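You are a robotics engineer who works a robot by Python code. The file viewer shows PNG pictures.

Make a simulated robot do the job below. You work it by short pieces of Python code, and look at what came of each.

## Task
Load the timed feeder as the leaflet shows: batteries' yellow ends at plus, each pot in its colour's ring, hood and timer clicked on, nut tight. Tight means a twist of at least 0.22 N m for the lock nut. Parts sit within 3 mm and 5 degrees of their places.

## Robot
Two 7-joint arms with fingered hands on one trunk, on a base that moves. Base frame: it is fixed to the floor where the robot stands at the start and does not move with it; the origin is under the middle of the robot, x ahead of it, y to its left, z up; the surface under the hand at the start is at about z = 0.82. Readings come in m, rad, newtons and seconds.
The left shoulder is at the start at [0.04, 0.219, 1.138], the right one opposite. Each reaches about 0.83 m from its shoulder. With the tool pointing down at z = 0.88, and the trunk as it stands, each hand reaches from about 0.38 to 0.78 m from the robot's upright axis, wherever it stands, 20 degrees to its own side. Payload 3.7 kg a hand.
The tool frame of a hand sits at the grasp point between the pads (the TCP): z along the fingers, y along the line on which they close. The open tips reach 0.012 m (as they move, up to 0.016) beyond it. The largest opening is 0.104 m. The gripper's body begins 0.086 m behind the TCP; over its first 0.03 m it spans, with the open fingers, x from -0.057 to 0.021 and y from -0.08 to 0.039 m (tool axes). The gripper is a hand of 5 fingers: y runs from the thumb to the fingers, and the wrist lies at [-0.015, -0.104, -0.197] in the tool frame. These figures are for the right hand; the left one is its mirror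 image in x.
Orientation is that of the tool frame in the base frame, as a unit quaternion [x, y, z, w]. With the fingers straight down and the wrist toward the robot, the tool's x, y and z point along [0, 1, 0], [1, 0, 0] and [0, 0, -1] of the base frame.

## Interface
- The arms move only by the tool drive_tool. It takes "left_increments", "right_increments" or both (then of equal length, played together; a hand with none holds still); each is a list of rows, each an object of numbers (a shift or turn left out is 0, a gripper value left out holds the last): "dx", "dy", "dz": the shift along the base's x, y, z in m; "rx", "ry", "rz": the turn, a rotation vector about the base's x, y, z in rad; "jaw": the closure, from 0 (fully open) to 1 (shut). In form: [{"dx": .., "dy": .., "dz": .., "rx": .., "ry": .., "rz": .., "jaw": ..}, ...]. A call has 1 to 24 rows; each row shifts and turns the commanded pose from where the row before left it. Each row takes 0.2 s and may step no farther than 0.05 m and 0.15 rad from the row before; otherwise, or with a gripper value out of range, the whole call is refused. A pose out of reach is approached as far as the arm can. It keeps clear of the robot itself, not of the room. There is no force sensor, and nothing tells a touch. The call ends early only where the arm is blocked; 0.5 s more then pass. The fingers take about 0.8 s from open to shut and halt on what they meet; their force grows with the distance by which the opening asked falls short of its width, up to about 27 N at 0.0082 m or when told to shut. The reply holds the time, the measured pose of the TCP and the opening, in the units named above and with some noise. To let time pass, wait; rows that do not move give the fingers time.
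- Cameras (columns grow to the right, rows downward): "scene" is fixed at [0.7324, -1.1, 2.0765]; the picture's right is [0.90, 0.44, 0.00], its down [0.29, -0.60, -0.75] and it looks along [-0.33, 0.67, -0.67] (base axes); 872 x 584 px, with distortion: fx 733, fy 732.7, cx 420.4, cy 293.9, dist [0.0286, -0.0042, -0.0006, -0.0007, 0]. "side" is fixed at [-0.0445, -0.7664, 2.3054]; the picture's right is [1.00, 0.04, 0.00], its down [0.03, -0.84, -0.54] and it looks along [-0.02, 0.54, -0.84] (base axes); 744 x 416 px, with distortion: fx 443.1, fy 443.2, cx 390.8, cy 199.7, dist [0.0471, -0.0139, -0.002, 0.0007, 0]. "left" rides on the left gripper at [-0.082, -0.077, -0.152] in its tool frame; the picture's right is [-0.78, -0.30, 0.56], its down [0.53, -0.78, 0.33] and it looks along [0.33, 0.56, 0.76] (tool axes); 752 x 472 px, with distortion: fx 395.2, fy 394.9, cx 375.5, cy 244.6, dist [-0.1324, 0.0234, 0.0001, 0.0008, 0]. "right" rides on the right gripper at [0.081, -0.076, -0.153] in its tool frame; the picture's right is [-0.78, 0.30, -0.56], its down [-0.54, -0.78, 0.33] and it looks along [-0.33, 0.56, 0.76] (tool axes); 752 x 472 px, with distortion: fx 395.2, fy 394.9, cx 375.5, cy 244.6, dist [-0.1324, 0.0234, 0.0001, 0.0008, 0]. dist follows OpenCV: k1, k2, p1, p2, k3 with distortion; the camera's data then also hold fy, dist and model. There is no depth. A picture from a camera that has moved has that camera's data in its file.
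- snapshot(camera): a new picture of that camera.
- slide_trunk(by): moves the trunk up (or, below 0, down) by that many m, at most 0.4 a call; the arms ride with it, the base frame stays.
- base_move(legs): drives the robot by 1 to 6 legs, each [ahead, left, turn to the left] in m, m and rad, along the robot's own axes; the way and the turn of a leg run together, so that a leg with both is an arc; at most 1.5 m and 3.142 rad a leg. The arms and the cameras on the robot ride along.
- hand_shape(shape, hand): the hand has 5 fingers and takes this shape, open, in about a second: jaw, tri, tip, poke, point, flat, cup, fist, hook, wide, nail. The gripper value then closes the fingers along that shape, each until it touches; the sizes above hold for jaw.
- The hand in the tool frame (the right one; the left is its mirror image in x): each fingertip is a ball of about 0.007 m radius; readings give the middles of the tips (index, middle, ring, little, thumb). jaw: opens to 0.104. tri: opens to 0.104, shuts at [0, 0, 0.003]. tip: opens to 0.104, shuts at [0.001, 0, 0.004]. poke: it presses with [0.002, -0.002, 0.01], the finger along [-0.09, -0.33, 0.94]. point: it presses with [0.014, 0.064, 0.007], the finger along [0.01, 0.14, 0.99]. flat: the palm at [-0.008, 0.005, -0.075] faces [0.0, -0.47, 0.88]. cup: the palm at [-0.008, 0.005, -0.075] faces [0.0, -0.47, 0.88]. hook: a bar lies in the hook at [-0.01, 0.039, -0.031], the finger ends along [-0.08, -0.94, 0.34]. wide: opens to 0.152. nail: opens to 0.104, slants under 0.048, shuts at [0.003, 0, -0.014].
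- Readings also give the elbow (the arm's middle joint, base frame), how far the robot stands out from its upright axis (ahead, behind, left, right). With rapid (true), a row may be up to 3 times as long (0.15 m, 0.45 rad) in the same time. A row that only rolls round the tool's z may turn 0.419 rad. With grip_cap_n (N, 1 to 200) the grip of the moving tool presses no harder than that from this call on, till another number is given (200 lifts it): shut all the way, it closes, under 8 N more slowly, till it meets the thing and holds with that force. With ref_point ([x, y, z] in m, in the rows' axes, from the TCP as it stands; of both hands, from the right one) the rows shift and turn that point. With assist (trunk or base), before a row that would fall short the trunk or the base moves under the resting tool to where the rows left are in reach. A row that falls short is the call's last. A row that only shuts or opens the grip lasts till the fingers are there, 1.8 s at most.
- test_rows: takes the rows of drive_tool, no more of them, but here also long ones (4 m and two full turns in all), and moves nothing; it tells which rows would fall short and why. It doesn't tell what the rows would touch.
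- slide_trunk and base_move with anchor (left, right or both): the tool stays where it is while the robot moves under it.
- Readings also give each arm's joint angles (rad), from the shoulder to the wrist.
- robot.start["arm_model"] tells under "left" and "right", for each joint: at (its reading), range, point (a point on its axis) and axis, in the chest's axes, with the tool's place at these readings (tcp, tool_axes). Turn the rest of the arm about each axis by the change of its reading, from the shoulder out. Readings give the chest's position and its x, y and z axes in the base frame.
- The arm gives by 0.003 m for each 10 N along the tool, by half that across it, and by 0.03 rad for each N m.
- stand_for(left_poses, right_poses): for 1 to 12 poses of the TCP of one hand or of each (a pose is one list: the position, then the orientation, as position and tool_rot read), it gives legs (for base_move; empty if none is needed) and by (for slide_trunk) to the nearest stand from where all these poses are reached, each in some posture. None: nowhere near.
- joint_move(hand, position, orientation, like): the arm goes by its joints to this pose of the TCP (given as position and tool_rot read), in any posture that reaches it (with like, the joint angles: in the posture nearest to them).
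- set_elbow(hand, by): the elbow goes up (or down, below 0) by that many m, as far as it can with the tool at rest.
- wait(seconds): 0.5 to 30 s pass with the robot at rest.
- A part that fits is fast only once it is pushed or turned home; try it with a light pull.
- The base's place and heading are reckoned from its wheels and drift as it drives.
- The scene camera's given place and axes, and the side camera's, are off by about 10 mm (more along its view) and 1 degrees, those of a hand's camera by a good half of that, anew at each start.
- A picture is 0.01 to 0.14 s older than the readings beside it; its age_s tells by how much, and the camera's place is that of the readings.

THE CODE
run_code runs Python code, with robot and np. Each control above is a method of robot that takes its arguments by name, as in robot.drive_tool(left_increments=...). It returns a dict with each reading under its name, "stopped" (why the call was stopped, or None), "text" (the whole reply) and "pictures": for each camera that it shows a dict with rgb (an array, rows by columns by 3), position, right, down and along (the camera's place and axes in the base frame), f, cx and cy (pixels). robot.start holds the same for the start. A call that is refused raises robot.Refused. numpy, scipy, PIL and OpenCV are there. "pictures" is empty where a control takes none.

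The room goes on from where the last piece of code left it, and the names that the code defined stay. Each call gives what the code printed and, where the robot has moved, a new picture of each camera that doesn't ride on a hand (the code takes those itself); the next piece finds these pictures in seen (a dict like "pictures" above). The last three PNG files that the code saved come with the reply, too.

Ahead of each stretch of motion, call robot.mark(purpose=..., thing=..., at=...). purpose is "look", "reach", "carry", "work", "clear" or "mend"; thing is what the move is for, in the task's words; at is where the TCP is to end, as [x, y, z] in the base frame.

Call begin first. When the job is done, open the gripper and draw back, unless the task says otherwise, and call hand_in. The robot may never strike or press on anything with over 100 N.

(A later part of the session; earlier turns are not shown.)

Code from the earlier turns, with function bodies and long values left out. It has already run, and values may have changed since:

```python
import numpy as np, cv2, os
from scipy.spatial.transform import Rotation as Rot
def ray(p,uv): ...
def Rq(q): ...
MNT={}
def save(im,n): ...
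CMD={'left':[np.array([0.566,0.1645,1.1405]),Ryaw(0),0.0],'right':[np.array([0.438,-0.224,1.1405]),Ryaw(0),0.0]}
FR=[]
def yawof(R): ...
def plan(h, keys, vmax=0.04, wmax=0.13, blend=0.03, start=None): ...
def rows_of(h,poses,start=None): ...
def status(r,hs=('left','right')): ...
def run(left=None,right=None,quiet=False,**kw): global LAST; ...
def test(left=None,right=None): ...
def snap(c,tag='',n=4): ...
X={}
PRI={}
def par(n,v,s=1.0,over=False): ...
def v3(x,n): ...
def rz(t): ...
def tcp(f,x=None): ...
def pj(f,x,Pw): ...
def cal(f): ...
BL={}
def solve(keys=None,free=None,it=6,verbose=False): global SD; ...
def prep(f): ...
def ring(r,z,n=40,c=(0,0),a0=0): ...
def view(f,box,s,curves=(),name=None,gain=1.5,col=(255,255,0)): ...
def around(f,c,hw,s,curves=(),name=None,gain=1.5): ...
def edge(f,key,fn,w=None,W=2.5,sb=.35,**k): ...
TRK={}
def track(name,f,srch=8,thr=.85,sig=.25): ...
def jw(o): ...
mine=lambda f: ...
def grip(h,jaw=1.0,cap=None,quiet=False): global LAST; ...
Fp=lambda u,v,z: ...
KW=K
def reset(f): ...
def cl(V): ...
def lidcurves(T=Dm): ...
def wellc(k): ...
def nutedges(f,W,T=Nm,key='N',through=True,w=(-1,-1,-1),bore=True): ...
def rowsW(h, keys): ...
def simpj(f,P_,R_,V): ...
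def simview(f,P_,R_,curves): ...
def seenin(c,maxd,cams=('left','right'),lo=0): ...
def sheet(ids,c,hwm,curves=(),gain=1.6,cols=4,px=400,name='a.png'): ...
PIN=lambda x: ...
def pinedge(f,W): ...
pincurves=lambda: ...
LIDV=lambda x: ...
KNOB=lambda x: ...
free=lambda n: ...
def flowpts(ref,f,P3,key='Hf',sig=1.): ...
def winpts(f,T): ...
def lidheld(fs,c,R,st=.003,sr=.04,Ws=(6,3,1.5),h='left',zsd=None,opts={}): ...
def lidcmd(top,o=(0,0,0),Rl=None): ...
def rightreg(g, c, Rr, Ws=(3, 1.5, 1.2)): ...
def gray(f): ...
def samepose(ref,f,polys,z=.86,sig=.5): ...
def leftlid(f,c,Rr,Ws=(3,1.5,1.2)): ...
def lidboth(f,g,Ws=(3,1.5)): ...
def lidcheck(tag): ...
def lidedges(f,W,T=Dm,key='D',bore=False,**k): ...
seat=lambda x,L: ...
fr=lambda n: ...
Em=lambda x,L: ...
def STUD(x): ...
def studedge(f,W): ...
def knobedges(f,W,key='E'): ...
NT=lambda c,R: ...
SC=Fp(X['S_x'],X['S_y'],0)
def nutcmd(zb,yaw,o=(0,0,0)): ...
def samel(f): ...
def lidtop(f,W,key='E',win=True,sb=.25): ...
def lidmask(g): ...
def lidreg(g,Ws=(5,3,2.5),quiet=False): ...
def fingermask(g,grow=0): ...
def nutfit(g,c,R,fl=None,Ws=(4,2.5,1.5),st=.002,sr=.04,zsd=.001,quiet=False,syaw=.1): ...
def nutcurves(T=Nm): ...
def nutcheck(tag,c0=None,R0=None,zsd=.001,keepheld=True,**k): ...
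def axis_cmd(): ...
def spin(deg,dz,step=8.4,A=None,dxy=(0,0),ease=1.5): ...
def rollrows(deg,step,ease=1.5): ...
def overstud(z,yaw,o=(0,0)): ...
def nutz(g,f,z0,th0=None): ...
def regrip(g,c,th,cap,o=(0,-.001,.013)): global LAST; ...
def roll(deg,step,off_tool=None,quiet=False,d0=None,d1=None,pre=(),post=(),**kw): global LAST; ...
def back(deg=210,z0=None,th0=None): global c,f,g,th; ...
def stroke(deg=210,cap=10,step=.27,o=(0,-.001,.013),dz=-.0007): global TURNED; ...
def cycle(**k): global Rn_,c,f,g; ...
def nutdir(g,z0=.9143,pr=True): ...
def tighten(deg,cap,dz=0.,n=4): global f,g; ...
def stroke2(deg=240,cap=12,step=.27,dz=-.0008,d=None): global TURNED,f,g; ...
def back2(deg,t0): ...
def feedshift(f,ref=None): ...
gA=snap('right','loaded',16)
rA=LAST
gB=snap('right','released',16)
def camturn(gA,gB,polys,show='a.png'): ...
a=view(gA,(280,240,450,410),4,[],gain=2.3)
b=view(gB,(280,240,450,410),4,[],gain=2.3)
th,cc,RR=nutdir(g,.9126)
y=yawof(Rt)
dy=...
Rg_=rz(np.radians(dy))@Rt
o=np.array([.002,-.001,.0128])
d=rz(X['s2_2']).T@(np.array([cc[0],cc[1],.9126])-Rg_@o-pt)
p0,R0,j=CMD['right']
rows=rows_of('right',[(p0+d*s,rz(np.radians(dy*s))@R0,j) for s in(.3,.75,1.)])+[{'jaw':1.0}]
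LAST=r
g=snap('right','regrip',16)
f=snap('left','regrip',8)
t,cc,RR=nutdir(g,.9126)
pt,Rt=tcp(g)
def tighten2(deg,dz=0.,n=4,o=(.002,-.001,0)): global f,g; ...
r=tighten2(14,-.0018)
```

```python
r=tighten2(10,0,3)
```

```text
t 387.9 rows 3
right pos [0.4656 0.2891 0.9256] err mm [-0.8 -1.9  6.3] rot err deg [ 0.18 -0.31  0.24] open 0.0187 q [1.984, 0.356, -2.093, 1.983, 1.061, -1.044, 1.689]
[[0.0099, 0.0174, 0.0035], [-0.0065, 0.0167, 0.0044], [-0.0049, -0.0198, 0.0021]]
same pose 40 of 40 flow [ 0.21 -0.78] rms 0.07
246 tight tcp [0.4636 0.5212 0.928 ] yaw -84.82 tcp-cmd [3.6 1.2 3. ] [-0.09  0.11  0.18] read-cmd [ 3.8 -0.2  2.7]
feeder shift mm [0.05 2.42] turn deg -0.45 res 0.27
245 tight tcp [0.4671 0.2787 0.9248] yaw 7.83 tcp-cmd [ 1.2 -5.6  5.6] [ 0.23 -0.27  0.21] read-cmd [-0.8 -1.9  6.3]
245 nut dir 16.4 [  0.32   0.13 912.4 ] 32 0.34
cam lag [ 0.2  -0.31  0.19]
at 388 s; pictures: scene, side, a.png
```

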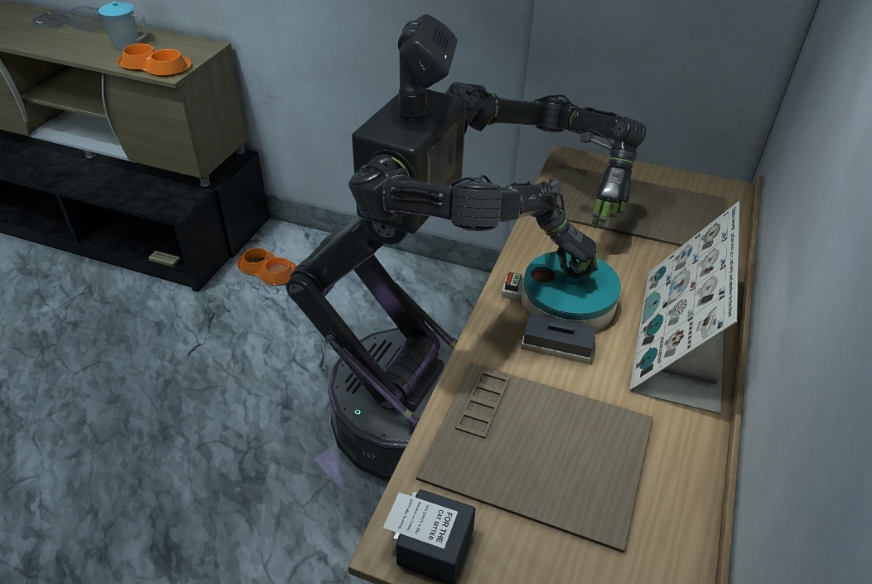

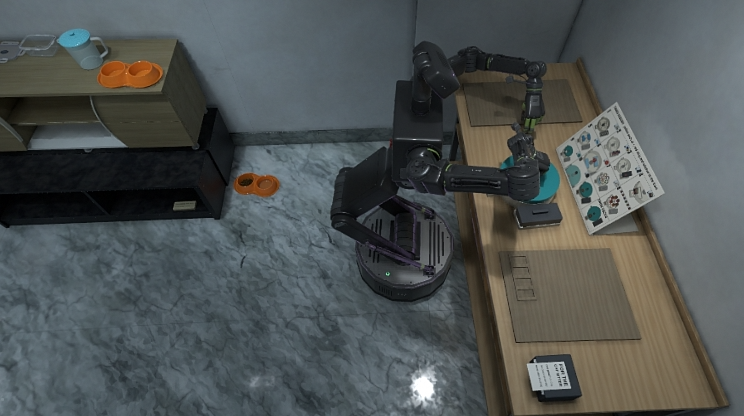

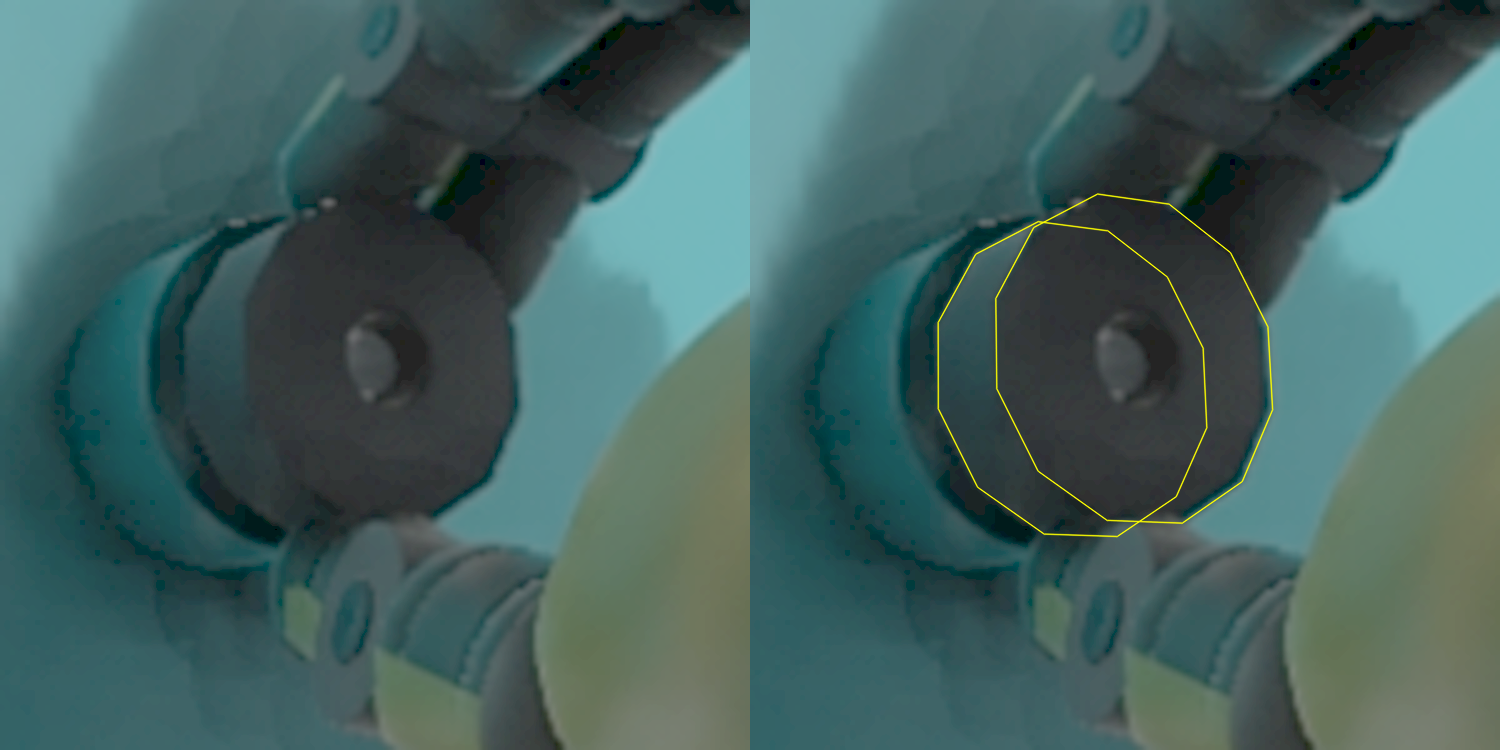

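```python
gA=g;rA=LAST
robot.mark(purpose='clear',thing='lock nut',at=[float(v) for v in CMD['right'][0]])
r=grip('right',jw(.056))
gB2=snap('right','released 2',16);prep(gB2)
def leafyaw(q):
    # the hand's pose from the leaflet's tracked points and the table only
    reset(q);n=sum(track(k,q,12,.8) for k in TRK);fr=lambda m:m.startswith(f"f{q['id']}_");solve(mine(q),fr,5)
    reset_keep=None;n=sum(track(k,q,6,.8) for k in TRK);solve(mine(q),fr,5);return n,tcp(q)
def relturn(a,b):
    n,(pa,Ra)=leafyaw(a);prep(b);reset(b)
    for m in [m for m in X if m.startswith(f"f{b['id']}_")]: PRI[m]=(0,.005 if '_t' in m else .02)
    u0,u1,ok=camturn(a,b,[[(270,0),(752,0),(752,230),(640,250),(530,165),(400,150),(260,55)],[(0,120),(90,120),(60,300),(60,470),(0,470)]])
    ca=cal(a);ry=ray(ca,u0);Ls=np.array([v3(X,f'P{k}_') for k in TRK]);c0=Ls.mean(0);nn=np.linalg.svd(Ls-c0)[2][2]
    tl=((c0-ca['position'])@nn)/(ry@nn);tt=(.826-ca['position'][2])/ry[:,2];t=np.where(u0[:,0]>200,tl,tt);P3=ca['position']+ry*t[:,None]
    # the lid's edge gives near points
    BL[('pt','Hrel',b['id'])]=(lambda x:(pj(b,x,P3[ok])-u1[ok]).ravel(),.15);solve([('pt','Hrel',b['id'])],lambda m:m.startswith(f"f{b['id']}_"),8)
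    pb,Rb=tcp(b);print('points',ok.sum(),'rms',np.round(np.median(np.abs(BL[('pt','Hrel',b['id'])][0](X))),2),'loaded - released: turn deg',np.round(np.degrees(Rot.from_matrix(Ra@Rb.T).as_rotvec()),2),'shift',np.round((pa-pb)*1e3,1),'sd',np.round(np.degrees(SD[f"f{b['id']}_r2"]),3))
relturn(gA,gB2);relturn(FR[238],FR[239])
for q in(gA,gB2): print(np.round(np.degrees(Rot.from_matrix(q['R0'].T@MNT['right'][0]@CMD['right'][1].T).as_rotvec()),2))
view(gB2,(280,240,450,410),4,[],'a.png',gain=2.3);None
```

```text
right pos [0.4665 0.2893 0.924 ] err mm [ 0.1 -1.7  4.7] rot err deg [ 0.18 -0.31 -0.25] open 0.0564 q [1.983, 0.354, -2.094, 1.983, 1.063, -1.049, 1.698]
tips [0.0086, 0.036, 0.0043] [-0.0089, 0.0361, 0.0035] [-0.0006, -0.0363, 0.0029]
points 150 rms 0.03 loaded - released: turn deg [-0.02  0.04  0.39] shift [ 1.2 -0.1  1.2] sd 0.019
points 150 rms 0.02 loaded - released: turn deg [-0.01 -0.09  0.82] shift [-0.4 -2.7  0. ] sd 0.017
[ 0.2  -0.31  0.19]
[ 0.21 -0.26 -0.37]
at 389 s; pictures: scene, side, a.png
```

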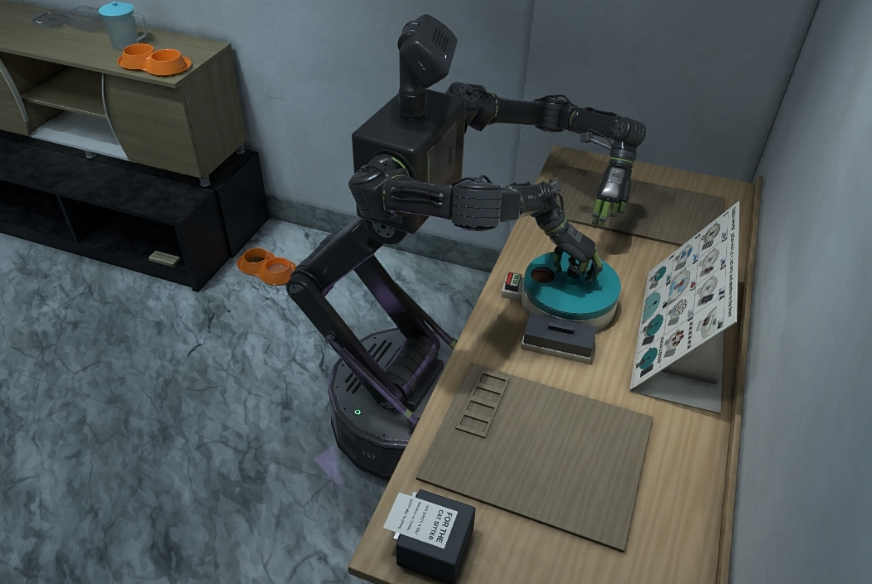

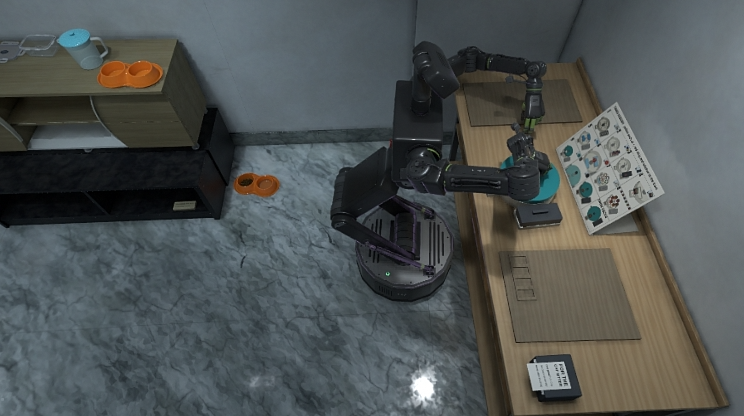

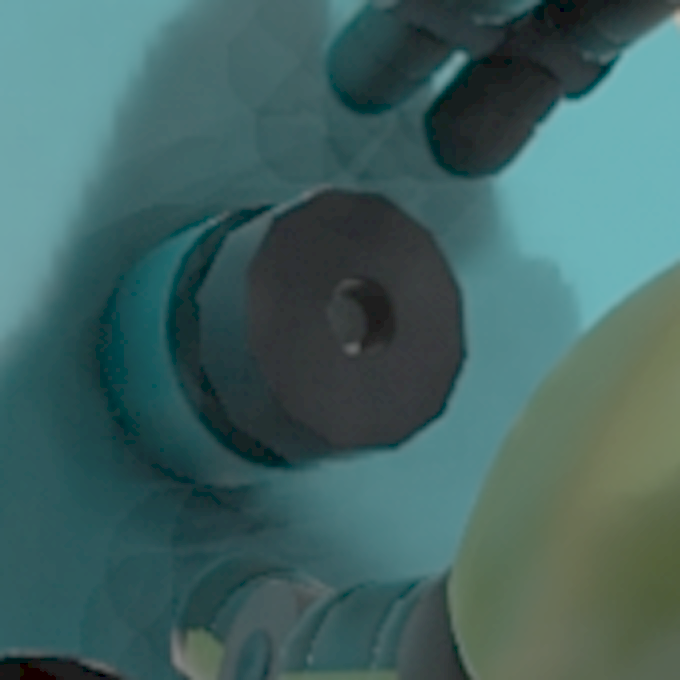

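```python
f=snap('left','nut done',16);prep(f);feedshift(f);a=around(f,SC+[0,.002,.915],35,11,[],gain=1.8);save(a,'b.png')
pR=np.array(CMD['right'][0]);pL=np.array(CMD['left'][0])
plR=plan('right',[(pR+[0,0,.03],None,None,.016),(pR+[0,-.02,.07],None,jw(.075),.03),KW((.47,.07,1.03),50,0.,.042)],wmax=.13)
plL=plan('left',[(pL+[0,.01,.04],None,jw(.075),.02),KW((.47,.575,1.03),-68,0.,.02)],wmax=.1)
t=test(left=plL,right=plR)
if 'short' not in t['text']:
    robot.mark(purpose='clear',thing='lock nut',at=[float(v) for v in plR[-1][0]])
    r=run(left=plL,right=plR)
    gF=snap('right','final',12);fF=snap('left','final',12);prep(gF);prep(fF)
    view(fF,(340,0,680,260),4,[],'l.png',gain=1.3);view(gF,(0,0,752,472),2,[],'r.png',gain=1.3)
```

```text
same pose 40 of 40 flow [ 0.14 -0.88] rms 0.07
248 nut done tcp [0.4633 0.5215 0.928 ] yaw -84.81 tcp-cmd [3.3 1.5 3. ] [-0.11  0.12  0.19] read-cmd [3.7 0.1 2.6]
feeder shift mm [0.09 2.46] turn deg -0.49 res 0.3
11 rows: every row is in reach
left fingertips at the last pose, as now bent (base frame): [[0.477, 0.547, 1.029], [0.493, 0.553, 1.029], [0.493, 0.597, 1.088], [0.503, 0.602, 1.095], [0.459, 0.613, 1.03]]
right fingertips at the last pose, as now bent (base frame): [[0.487, 0.108, 1.03], [0.501, 0.097, 1.03], [0.486, 0.053, 1.09], [0.494, 0.044, 1.097], [0.448, 0.048, 1.031]]
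t 392.6 rows 11
left pos [0.4732 0.5823 1.0313] err mm [3.6 0.5 1.3] rot err deg [-0.02  0.11 -0.16] open 0.0967 q [1.21, 1.012, -0.75, 1.644, 1.777, -1.55, -0.569]
right pos [0.4706 0.0741 1.0337] err mm [-0.5 -2.7  3.7] rot err deg [ 0.51  0.06 -0.15] open 0.1037 q [2.107, 1.101, -1.957, 1.803, 1.99, -0.981, -0.269]
at 403 s; pictures: scene, side, b.png, l.png, r.png
```

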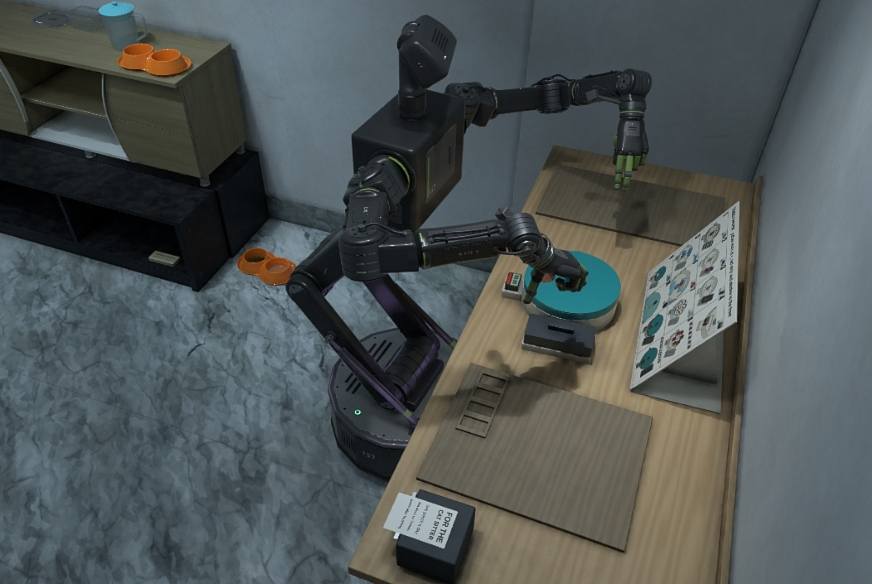

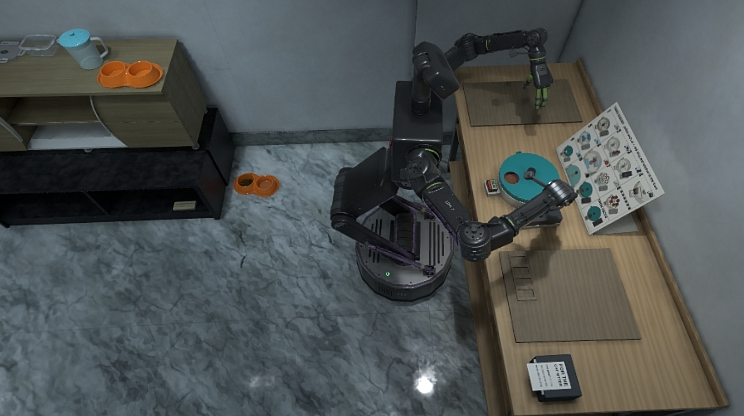

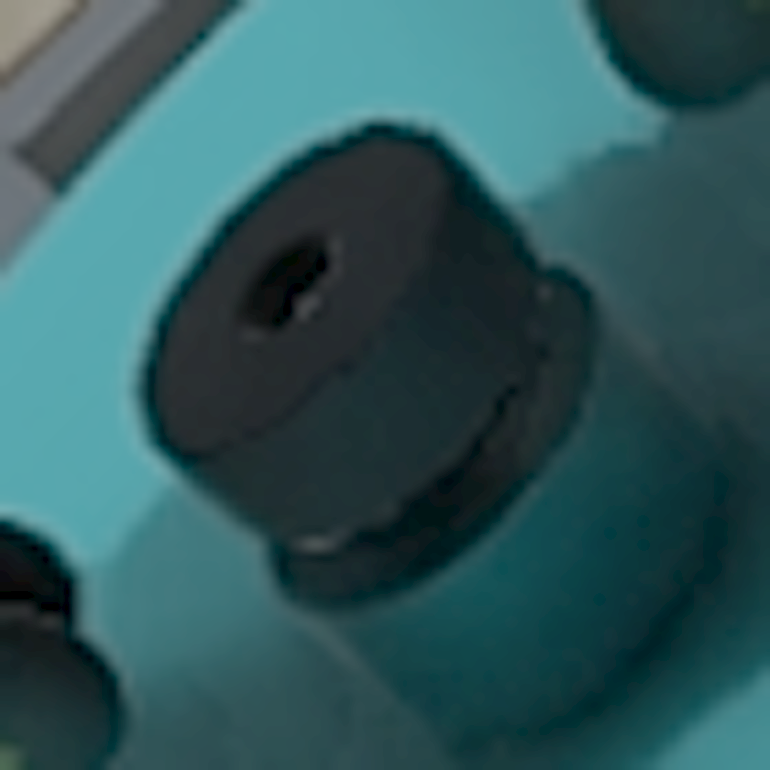

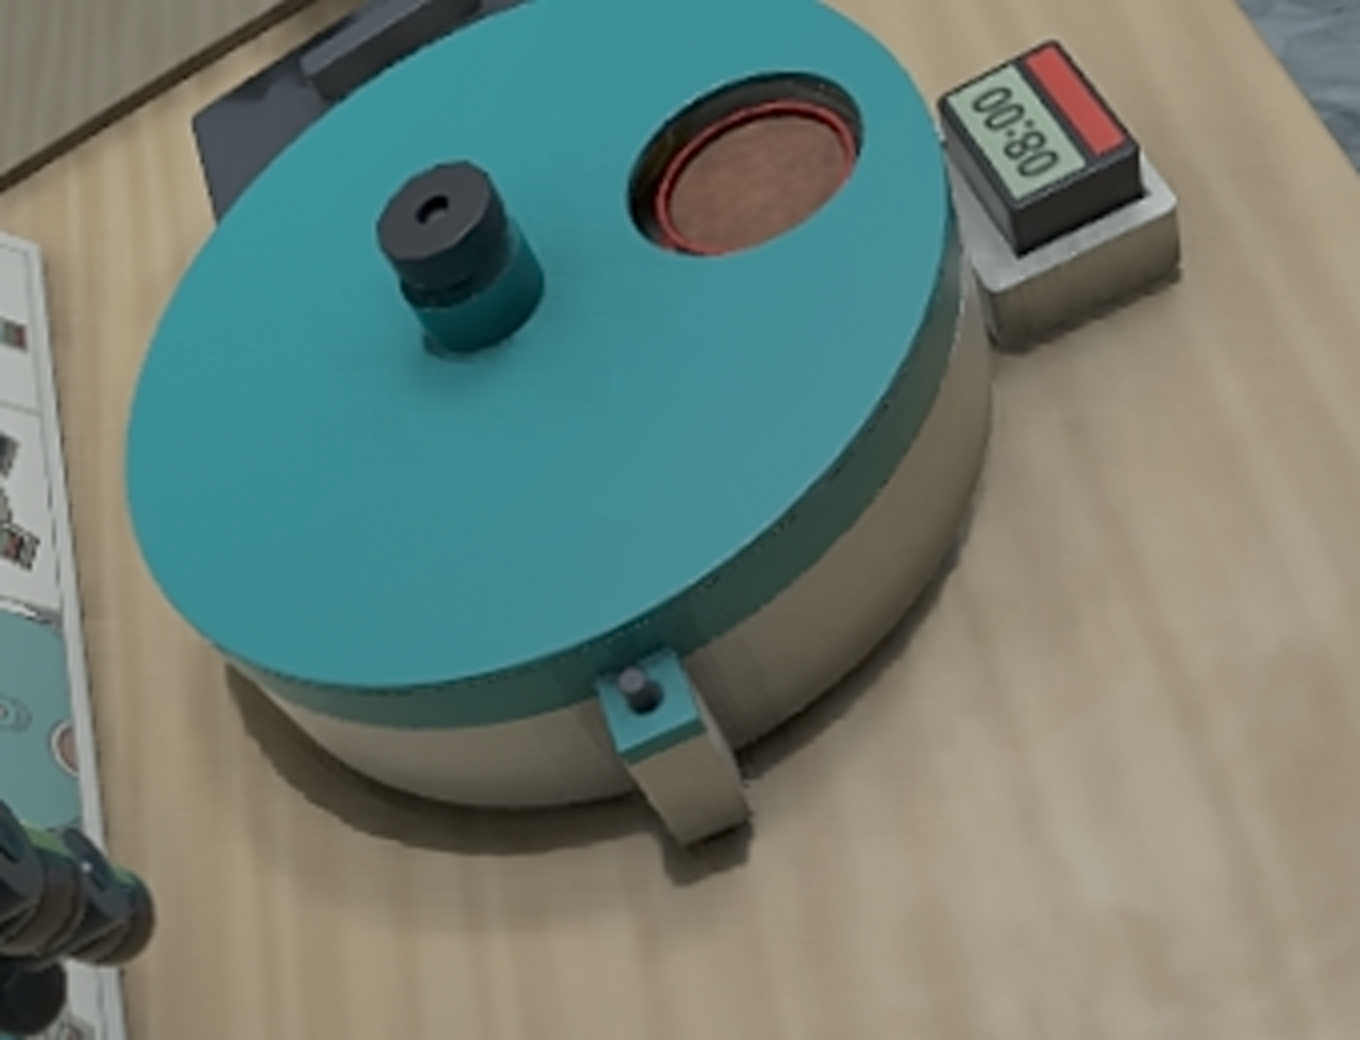

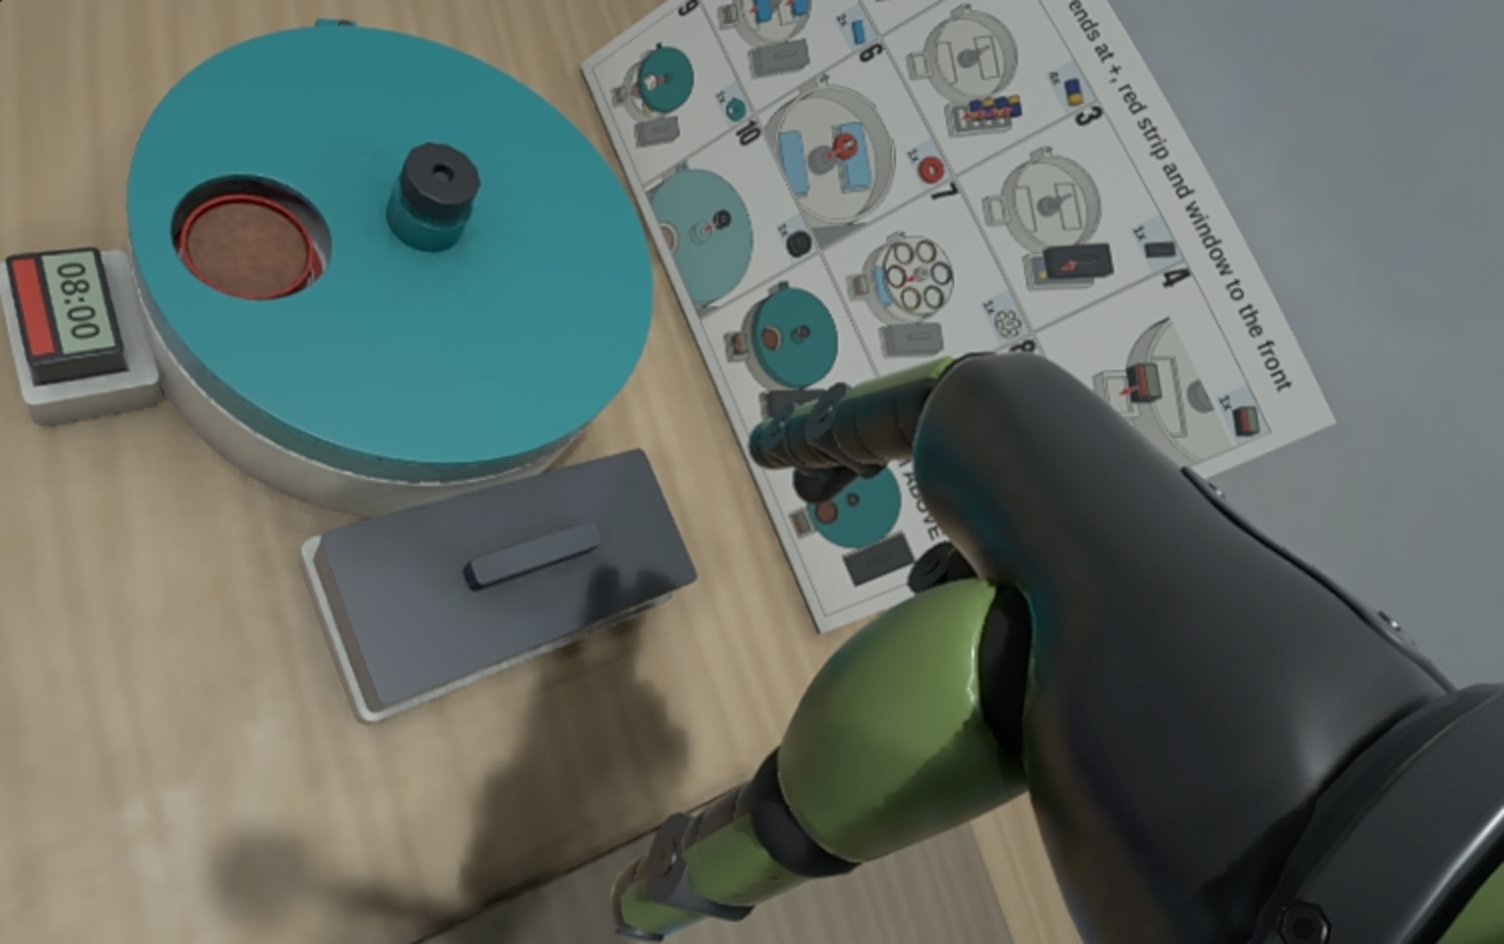

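```python
g1=snap('right','final 2',8);f1=snap('left','final 2',8);prep(g1);prep(f1)
def potoff(q):
    reset(q);lidreg(q,(8,5,3,2.5),quiet=True);n=f"Hz{q['id']}";w=wellc('red')
    par(n+'x',w[0],.005,True);par(n+'y',w[1],.005,True);z=w[2]+X['pot_h']
    fn=lambda x:ring(x['pot_r']-.0005,z,48,(x[n+'x'],x[n+'y']));q.pop('mask',None)
    wc=Em(X,ring(X['D_wr']-.002,0,40,(X['D_wc'],0)));poly=pj(q,X,wc).astype(np.float32)
    for W in(5,3,2,1.5):
        edge(q,n,fn,(2,-1,-1),W,closed=True,step=2,minG=4,keep=lambda P3,p:np.array([cv2.pointPolygonTest(poly,(float(a),float(b)),False)>0 for a,b in p]));solve([('ed',n,q['id'])],lambda m:m.startswith(n),4)
    L=(np.array([X[n+'x'],X[n+'y'],0])-Fp(0,0,0))@rz(X['F_th']);print(q['id'],q['tag'],'red pot (u,v)',np.round(L[:2]*1e3,1),'angle',round(np.degrees(np.arctan2(-L[1],-L[0])),2),len(BL[('ed',n,q['id'])][0](X)))
    return around(q,Em(X,[X['D_wc'],0,0])[0],55,5,[cl(fn(X))]+lidcurves(Em)[4:5],gain=1.3)
ims=[potoff(q) for q in(FR[188],FR[206],gF,g1)];save(np.hstack(ims[:1]+ims[2:]),'a.png')
for a,b in((gF,g1),(fF,f1)):
    d=np.abs(a['rgb'].astype(float)-b['rgb']).mean(2);d=cv2.GaussianBlur(d,(0,0),1.5);i=np.unravel_index(d.argmax(),d.shape);print(a['cam'],'largest change',round(d.max(),1),'at',i[::-1],'median',round(float(np.median(d)),2))
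```

```text
188 nut hover tcp [0.4636 0.2803 0.9442] yaw 134.85 tcp-cmd [-1.3 -2.3  4.1] [-0.13  0.05 -0.15] read-cmd [-2.1 -1.9  2.7]
188 nut hover red pot (u,v) [-73.6   0.4] angle -0.28 104
206 back 1 tcp [0.466  0.2816 0.9302] yaw 164.83 tcp-cmd [ 0.7 -2.4  4.7] [ 0.02  0.7  -0.17] read-cmd [-0.6 -1.6  4.4]
206 back 1 red pot (u,v) [-74.1   0.3] angle -0.23 71
249 final tcp [0.472  0.0632 1.0343] yaw 50.28 tcp-cmd [ 2.  -6.8  4.3] [ 0.55 -0.    0.29] read-cmd [-0.5 -2.7  3.7]
249 final red pot (u,v) [-73.2   0.6] angle -0.48 52
251 final 2 tcp [0.472  0.0632 1.0342] yaw 50.28 tcp-cmd [ 2.  -6.8  4.2] [0.55 0.01 0.28] read-cmd [-0.5 -2.7  3.7]
251 final 2 red pot (u,v) [-73.2   0.6] angle -0.49 51
right largest change 3.6 at (np.int64(118), np.int64(210)) median 2.12
left largest change 3.5 at (np.int64(114), np.int64(388)) median 1.79
at 412 s; pictures: a.png
```

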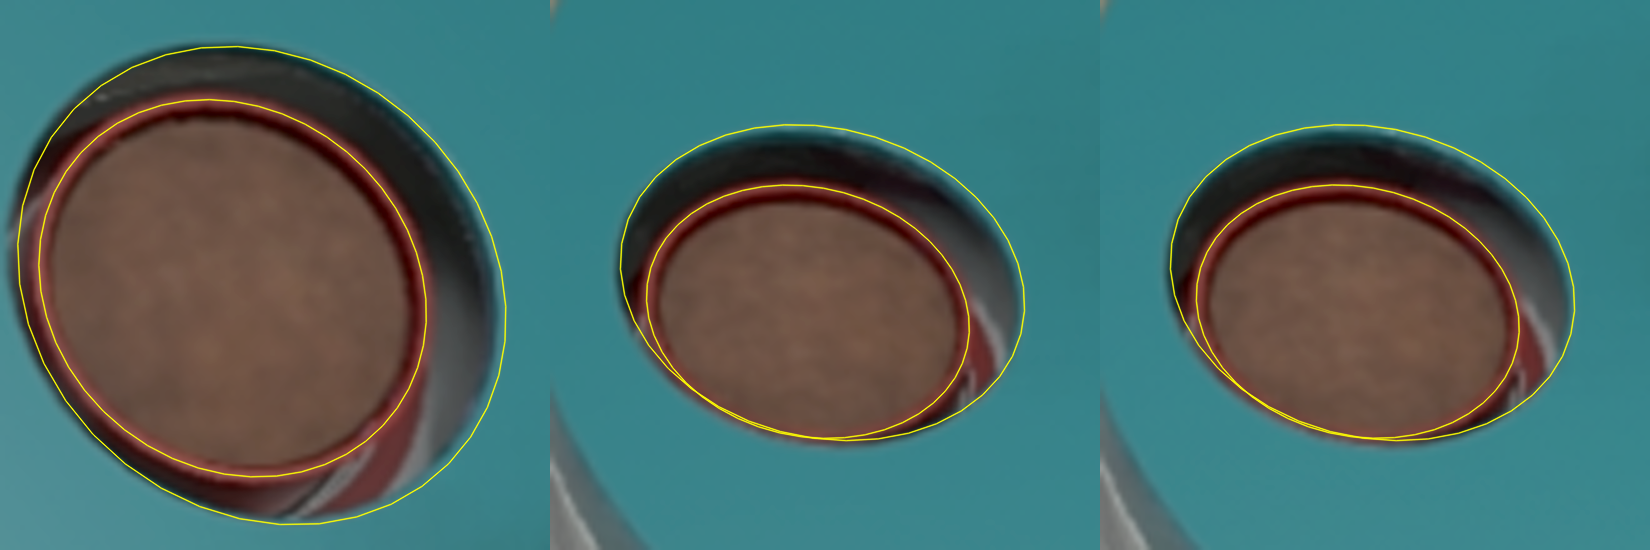

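Request:
hand_in()

```text
Handed in.
```

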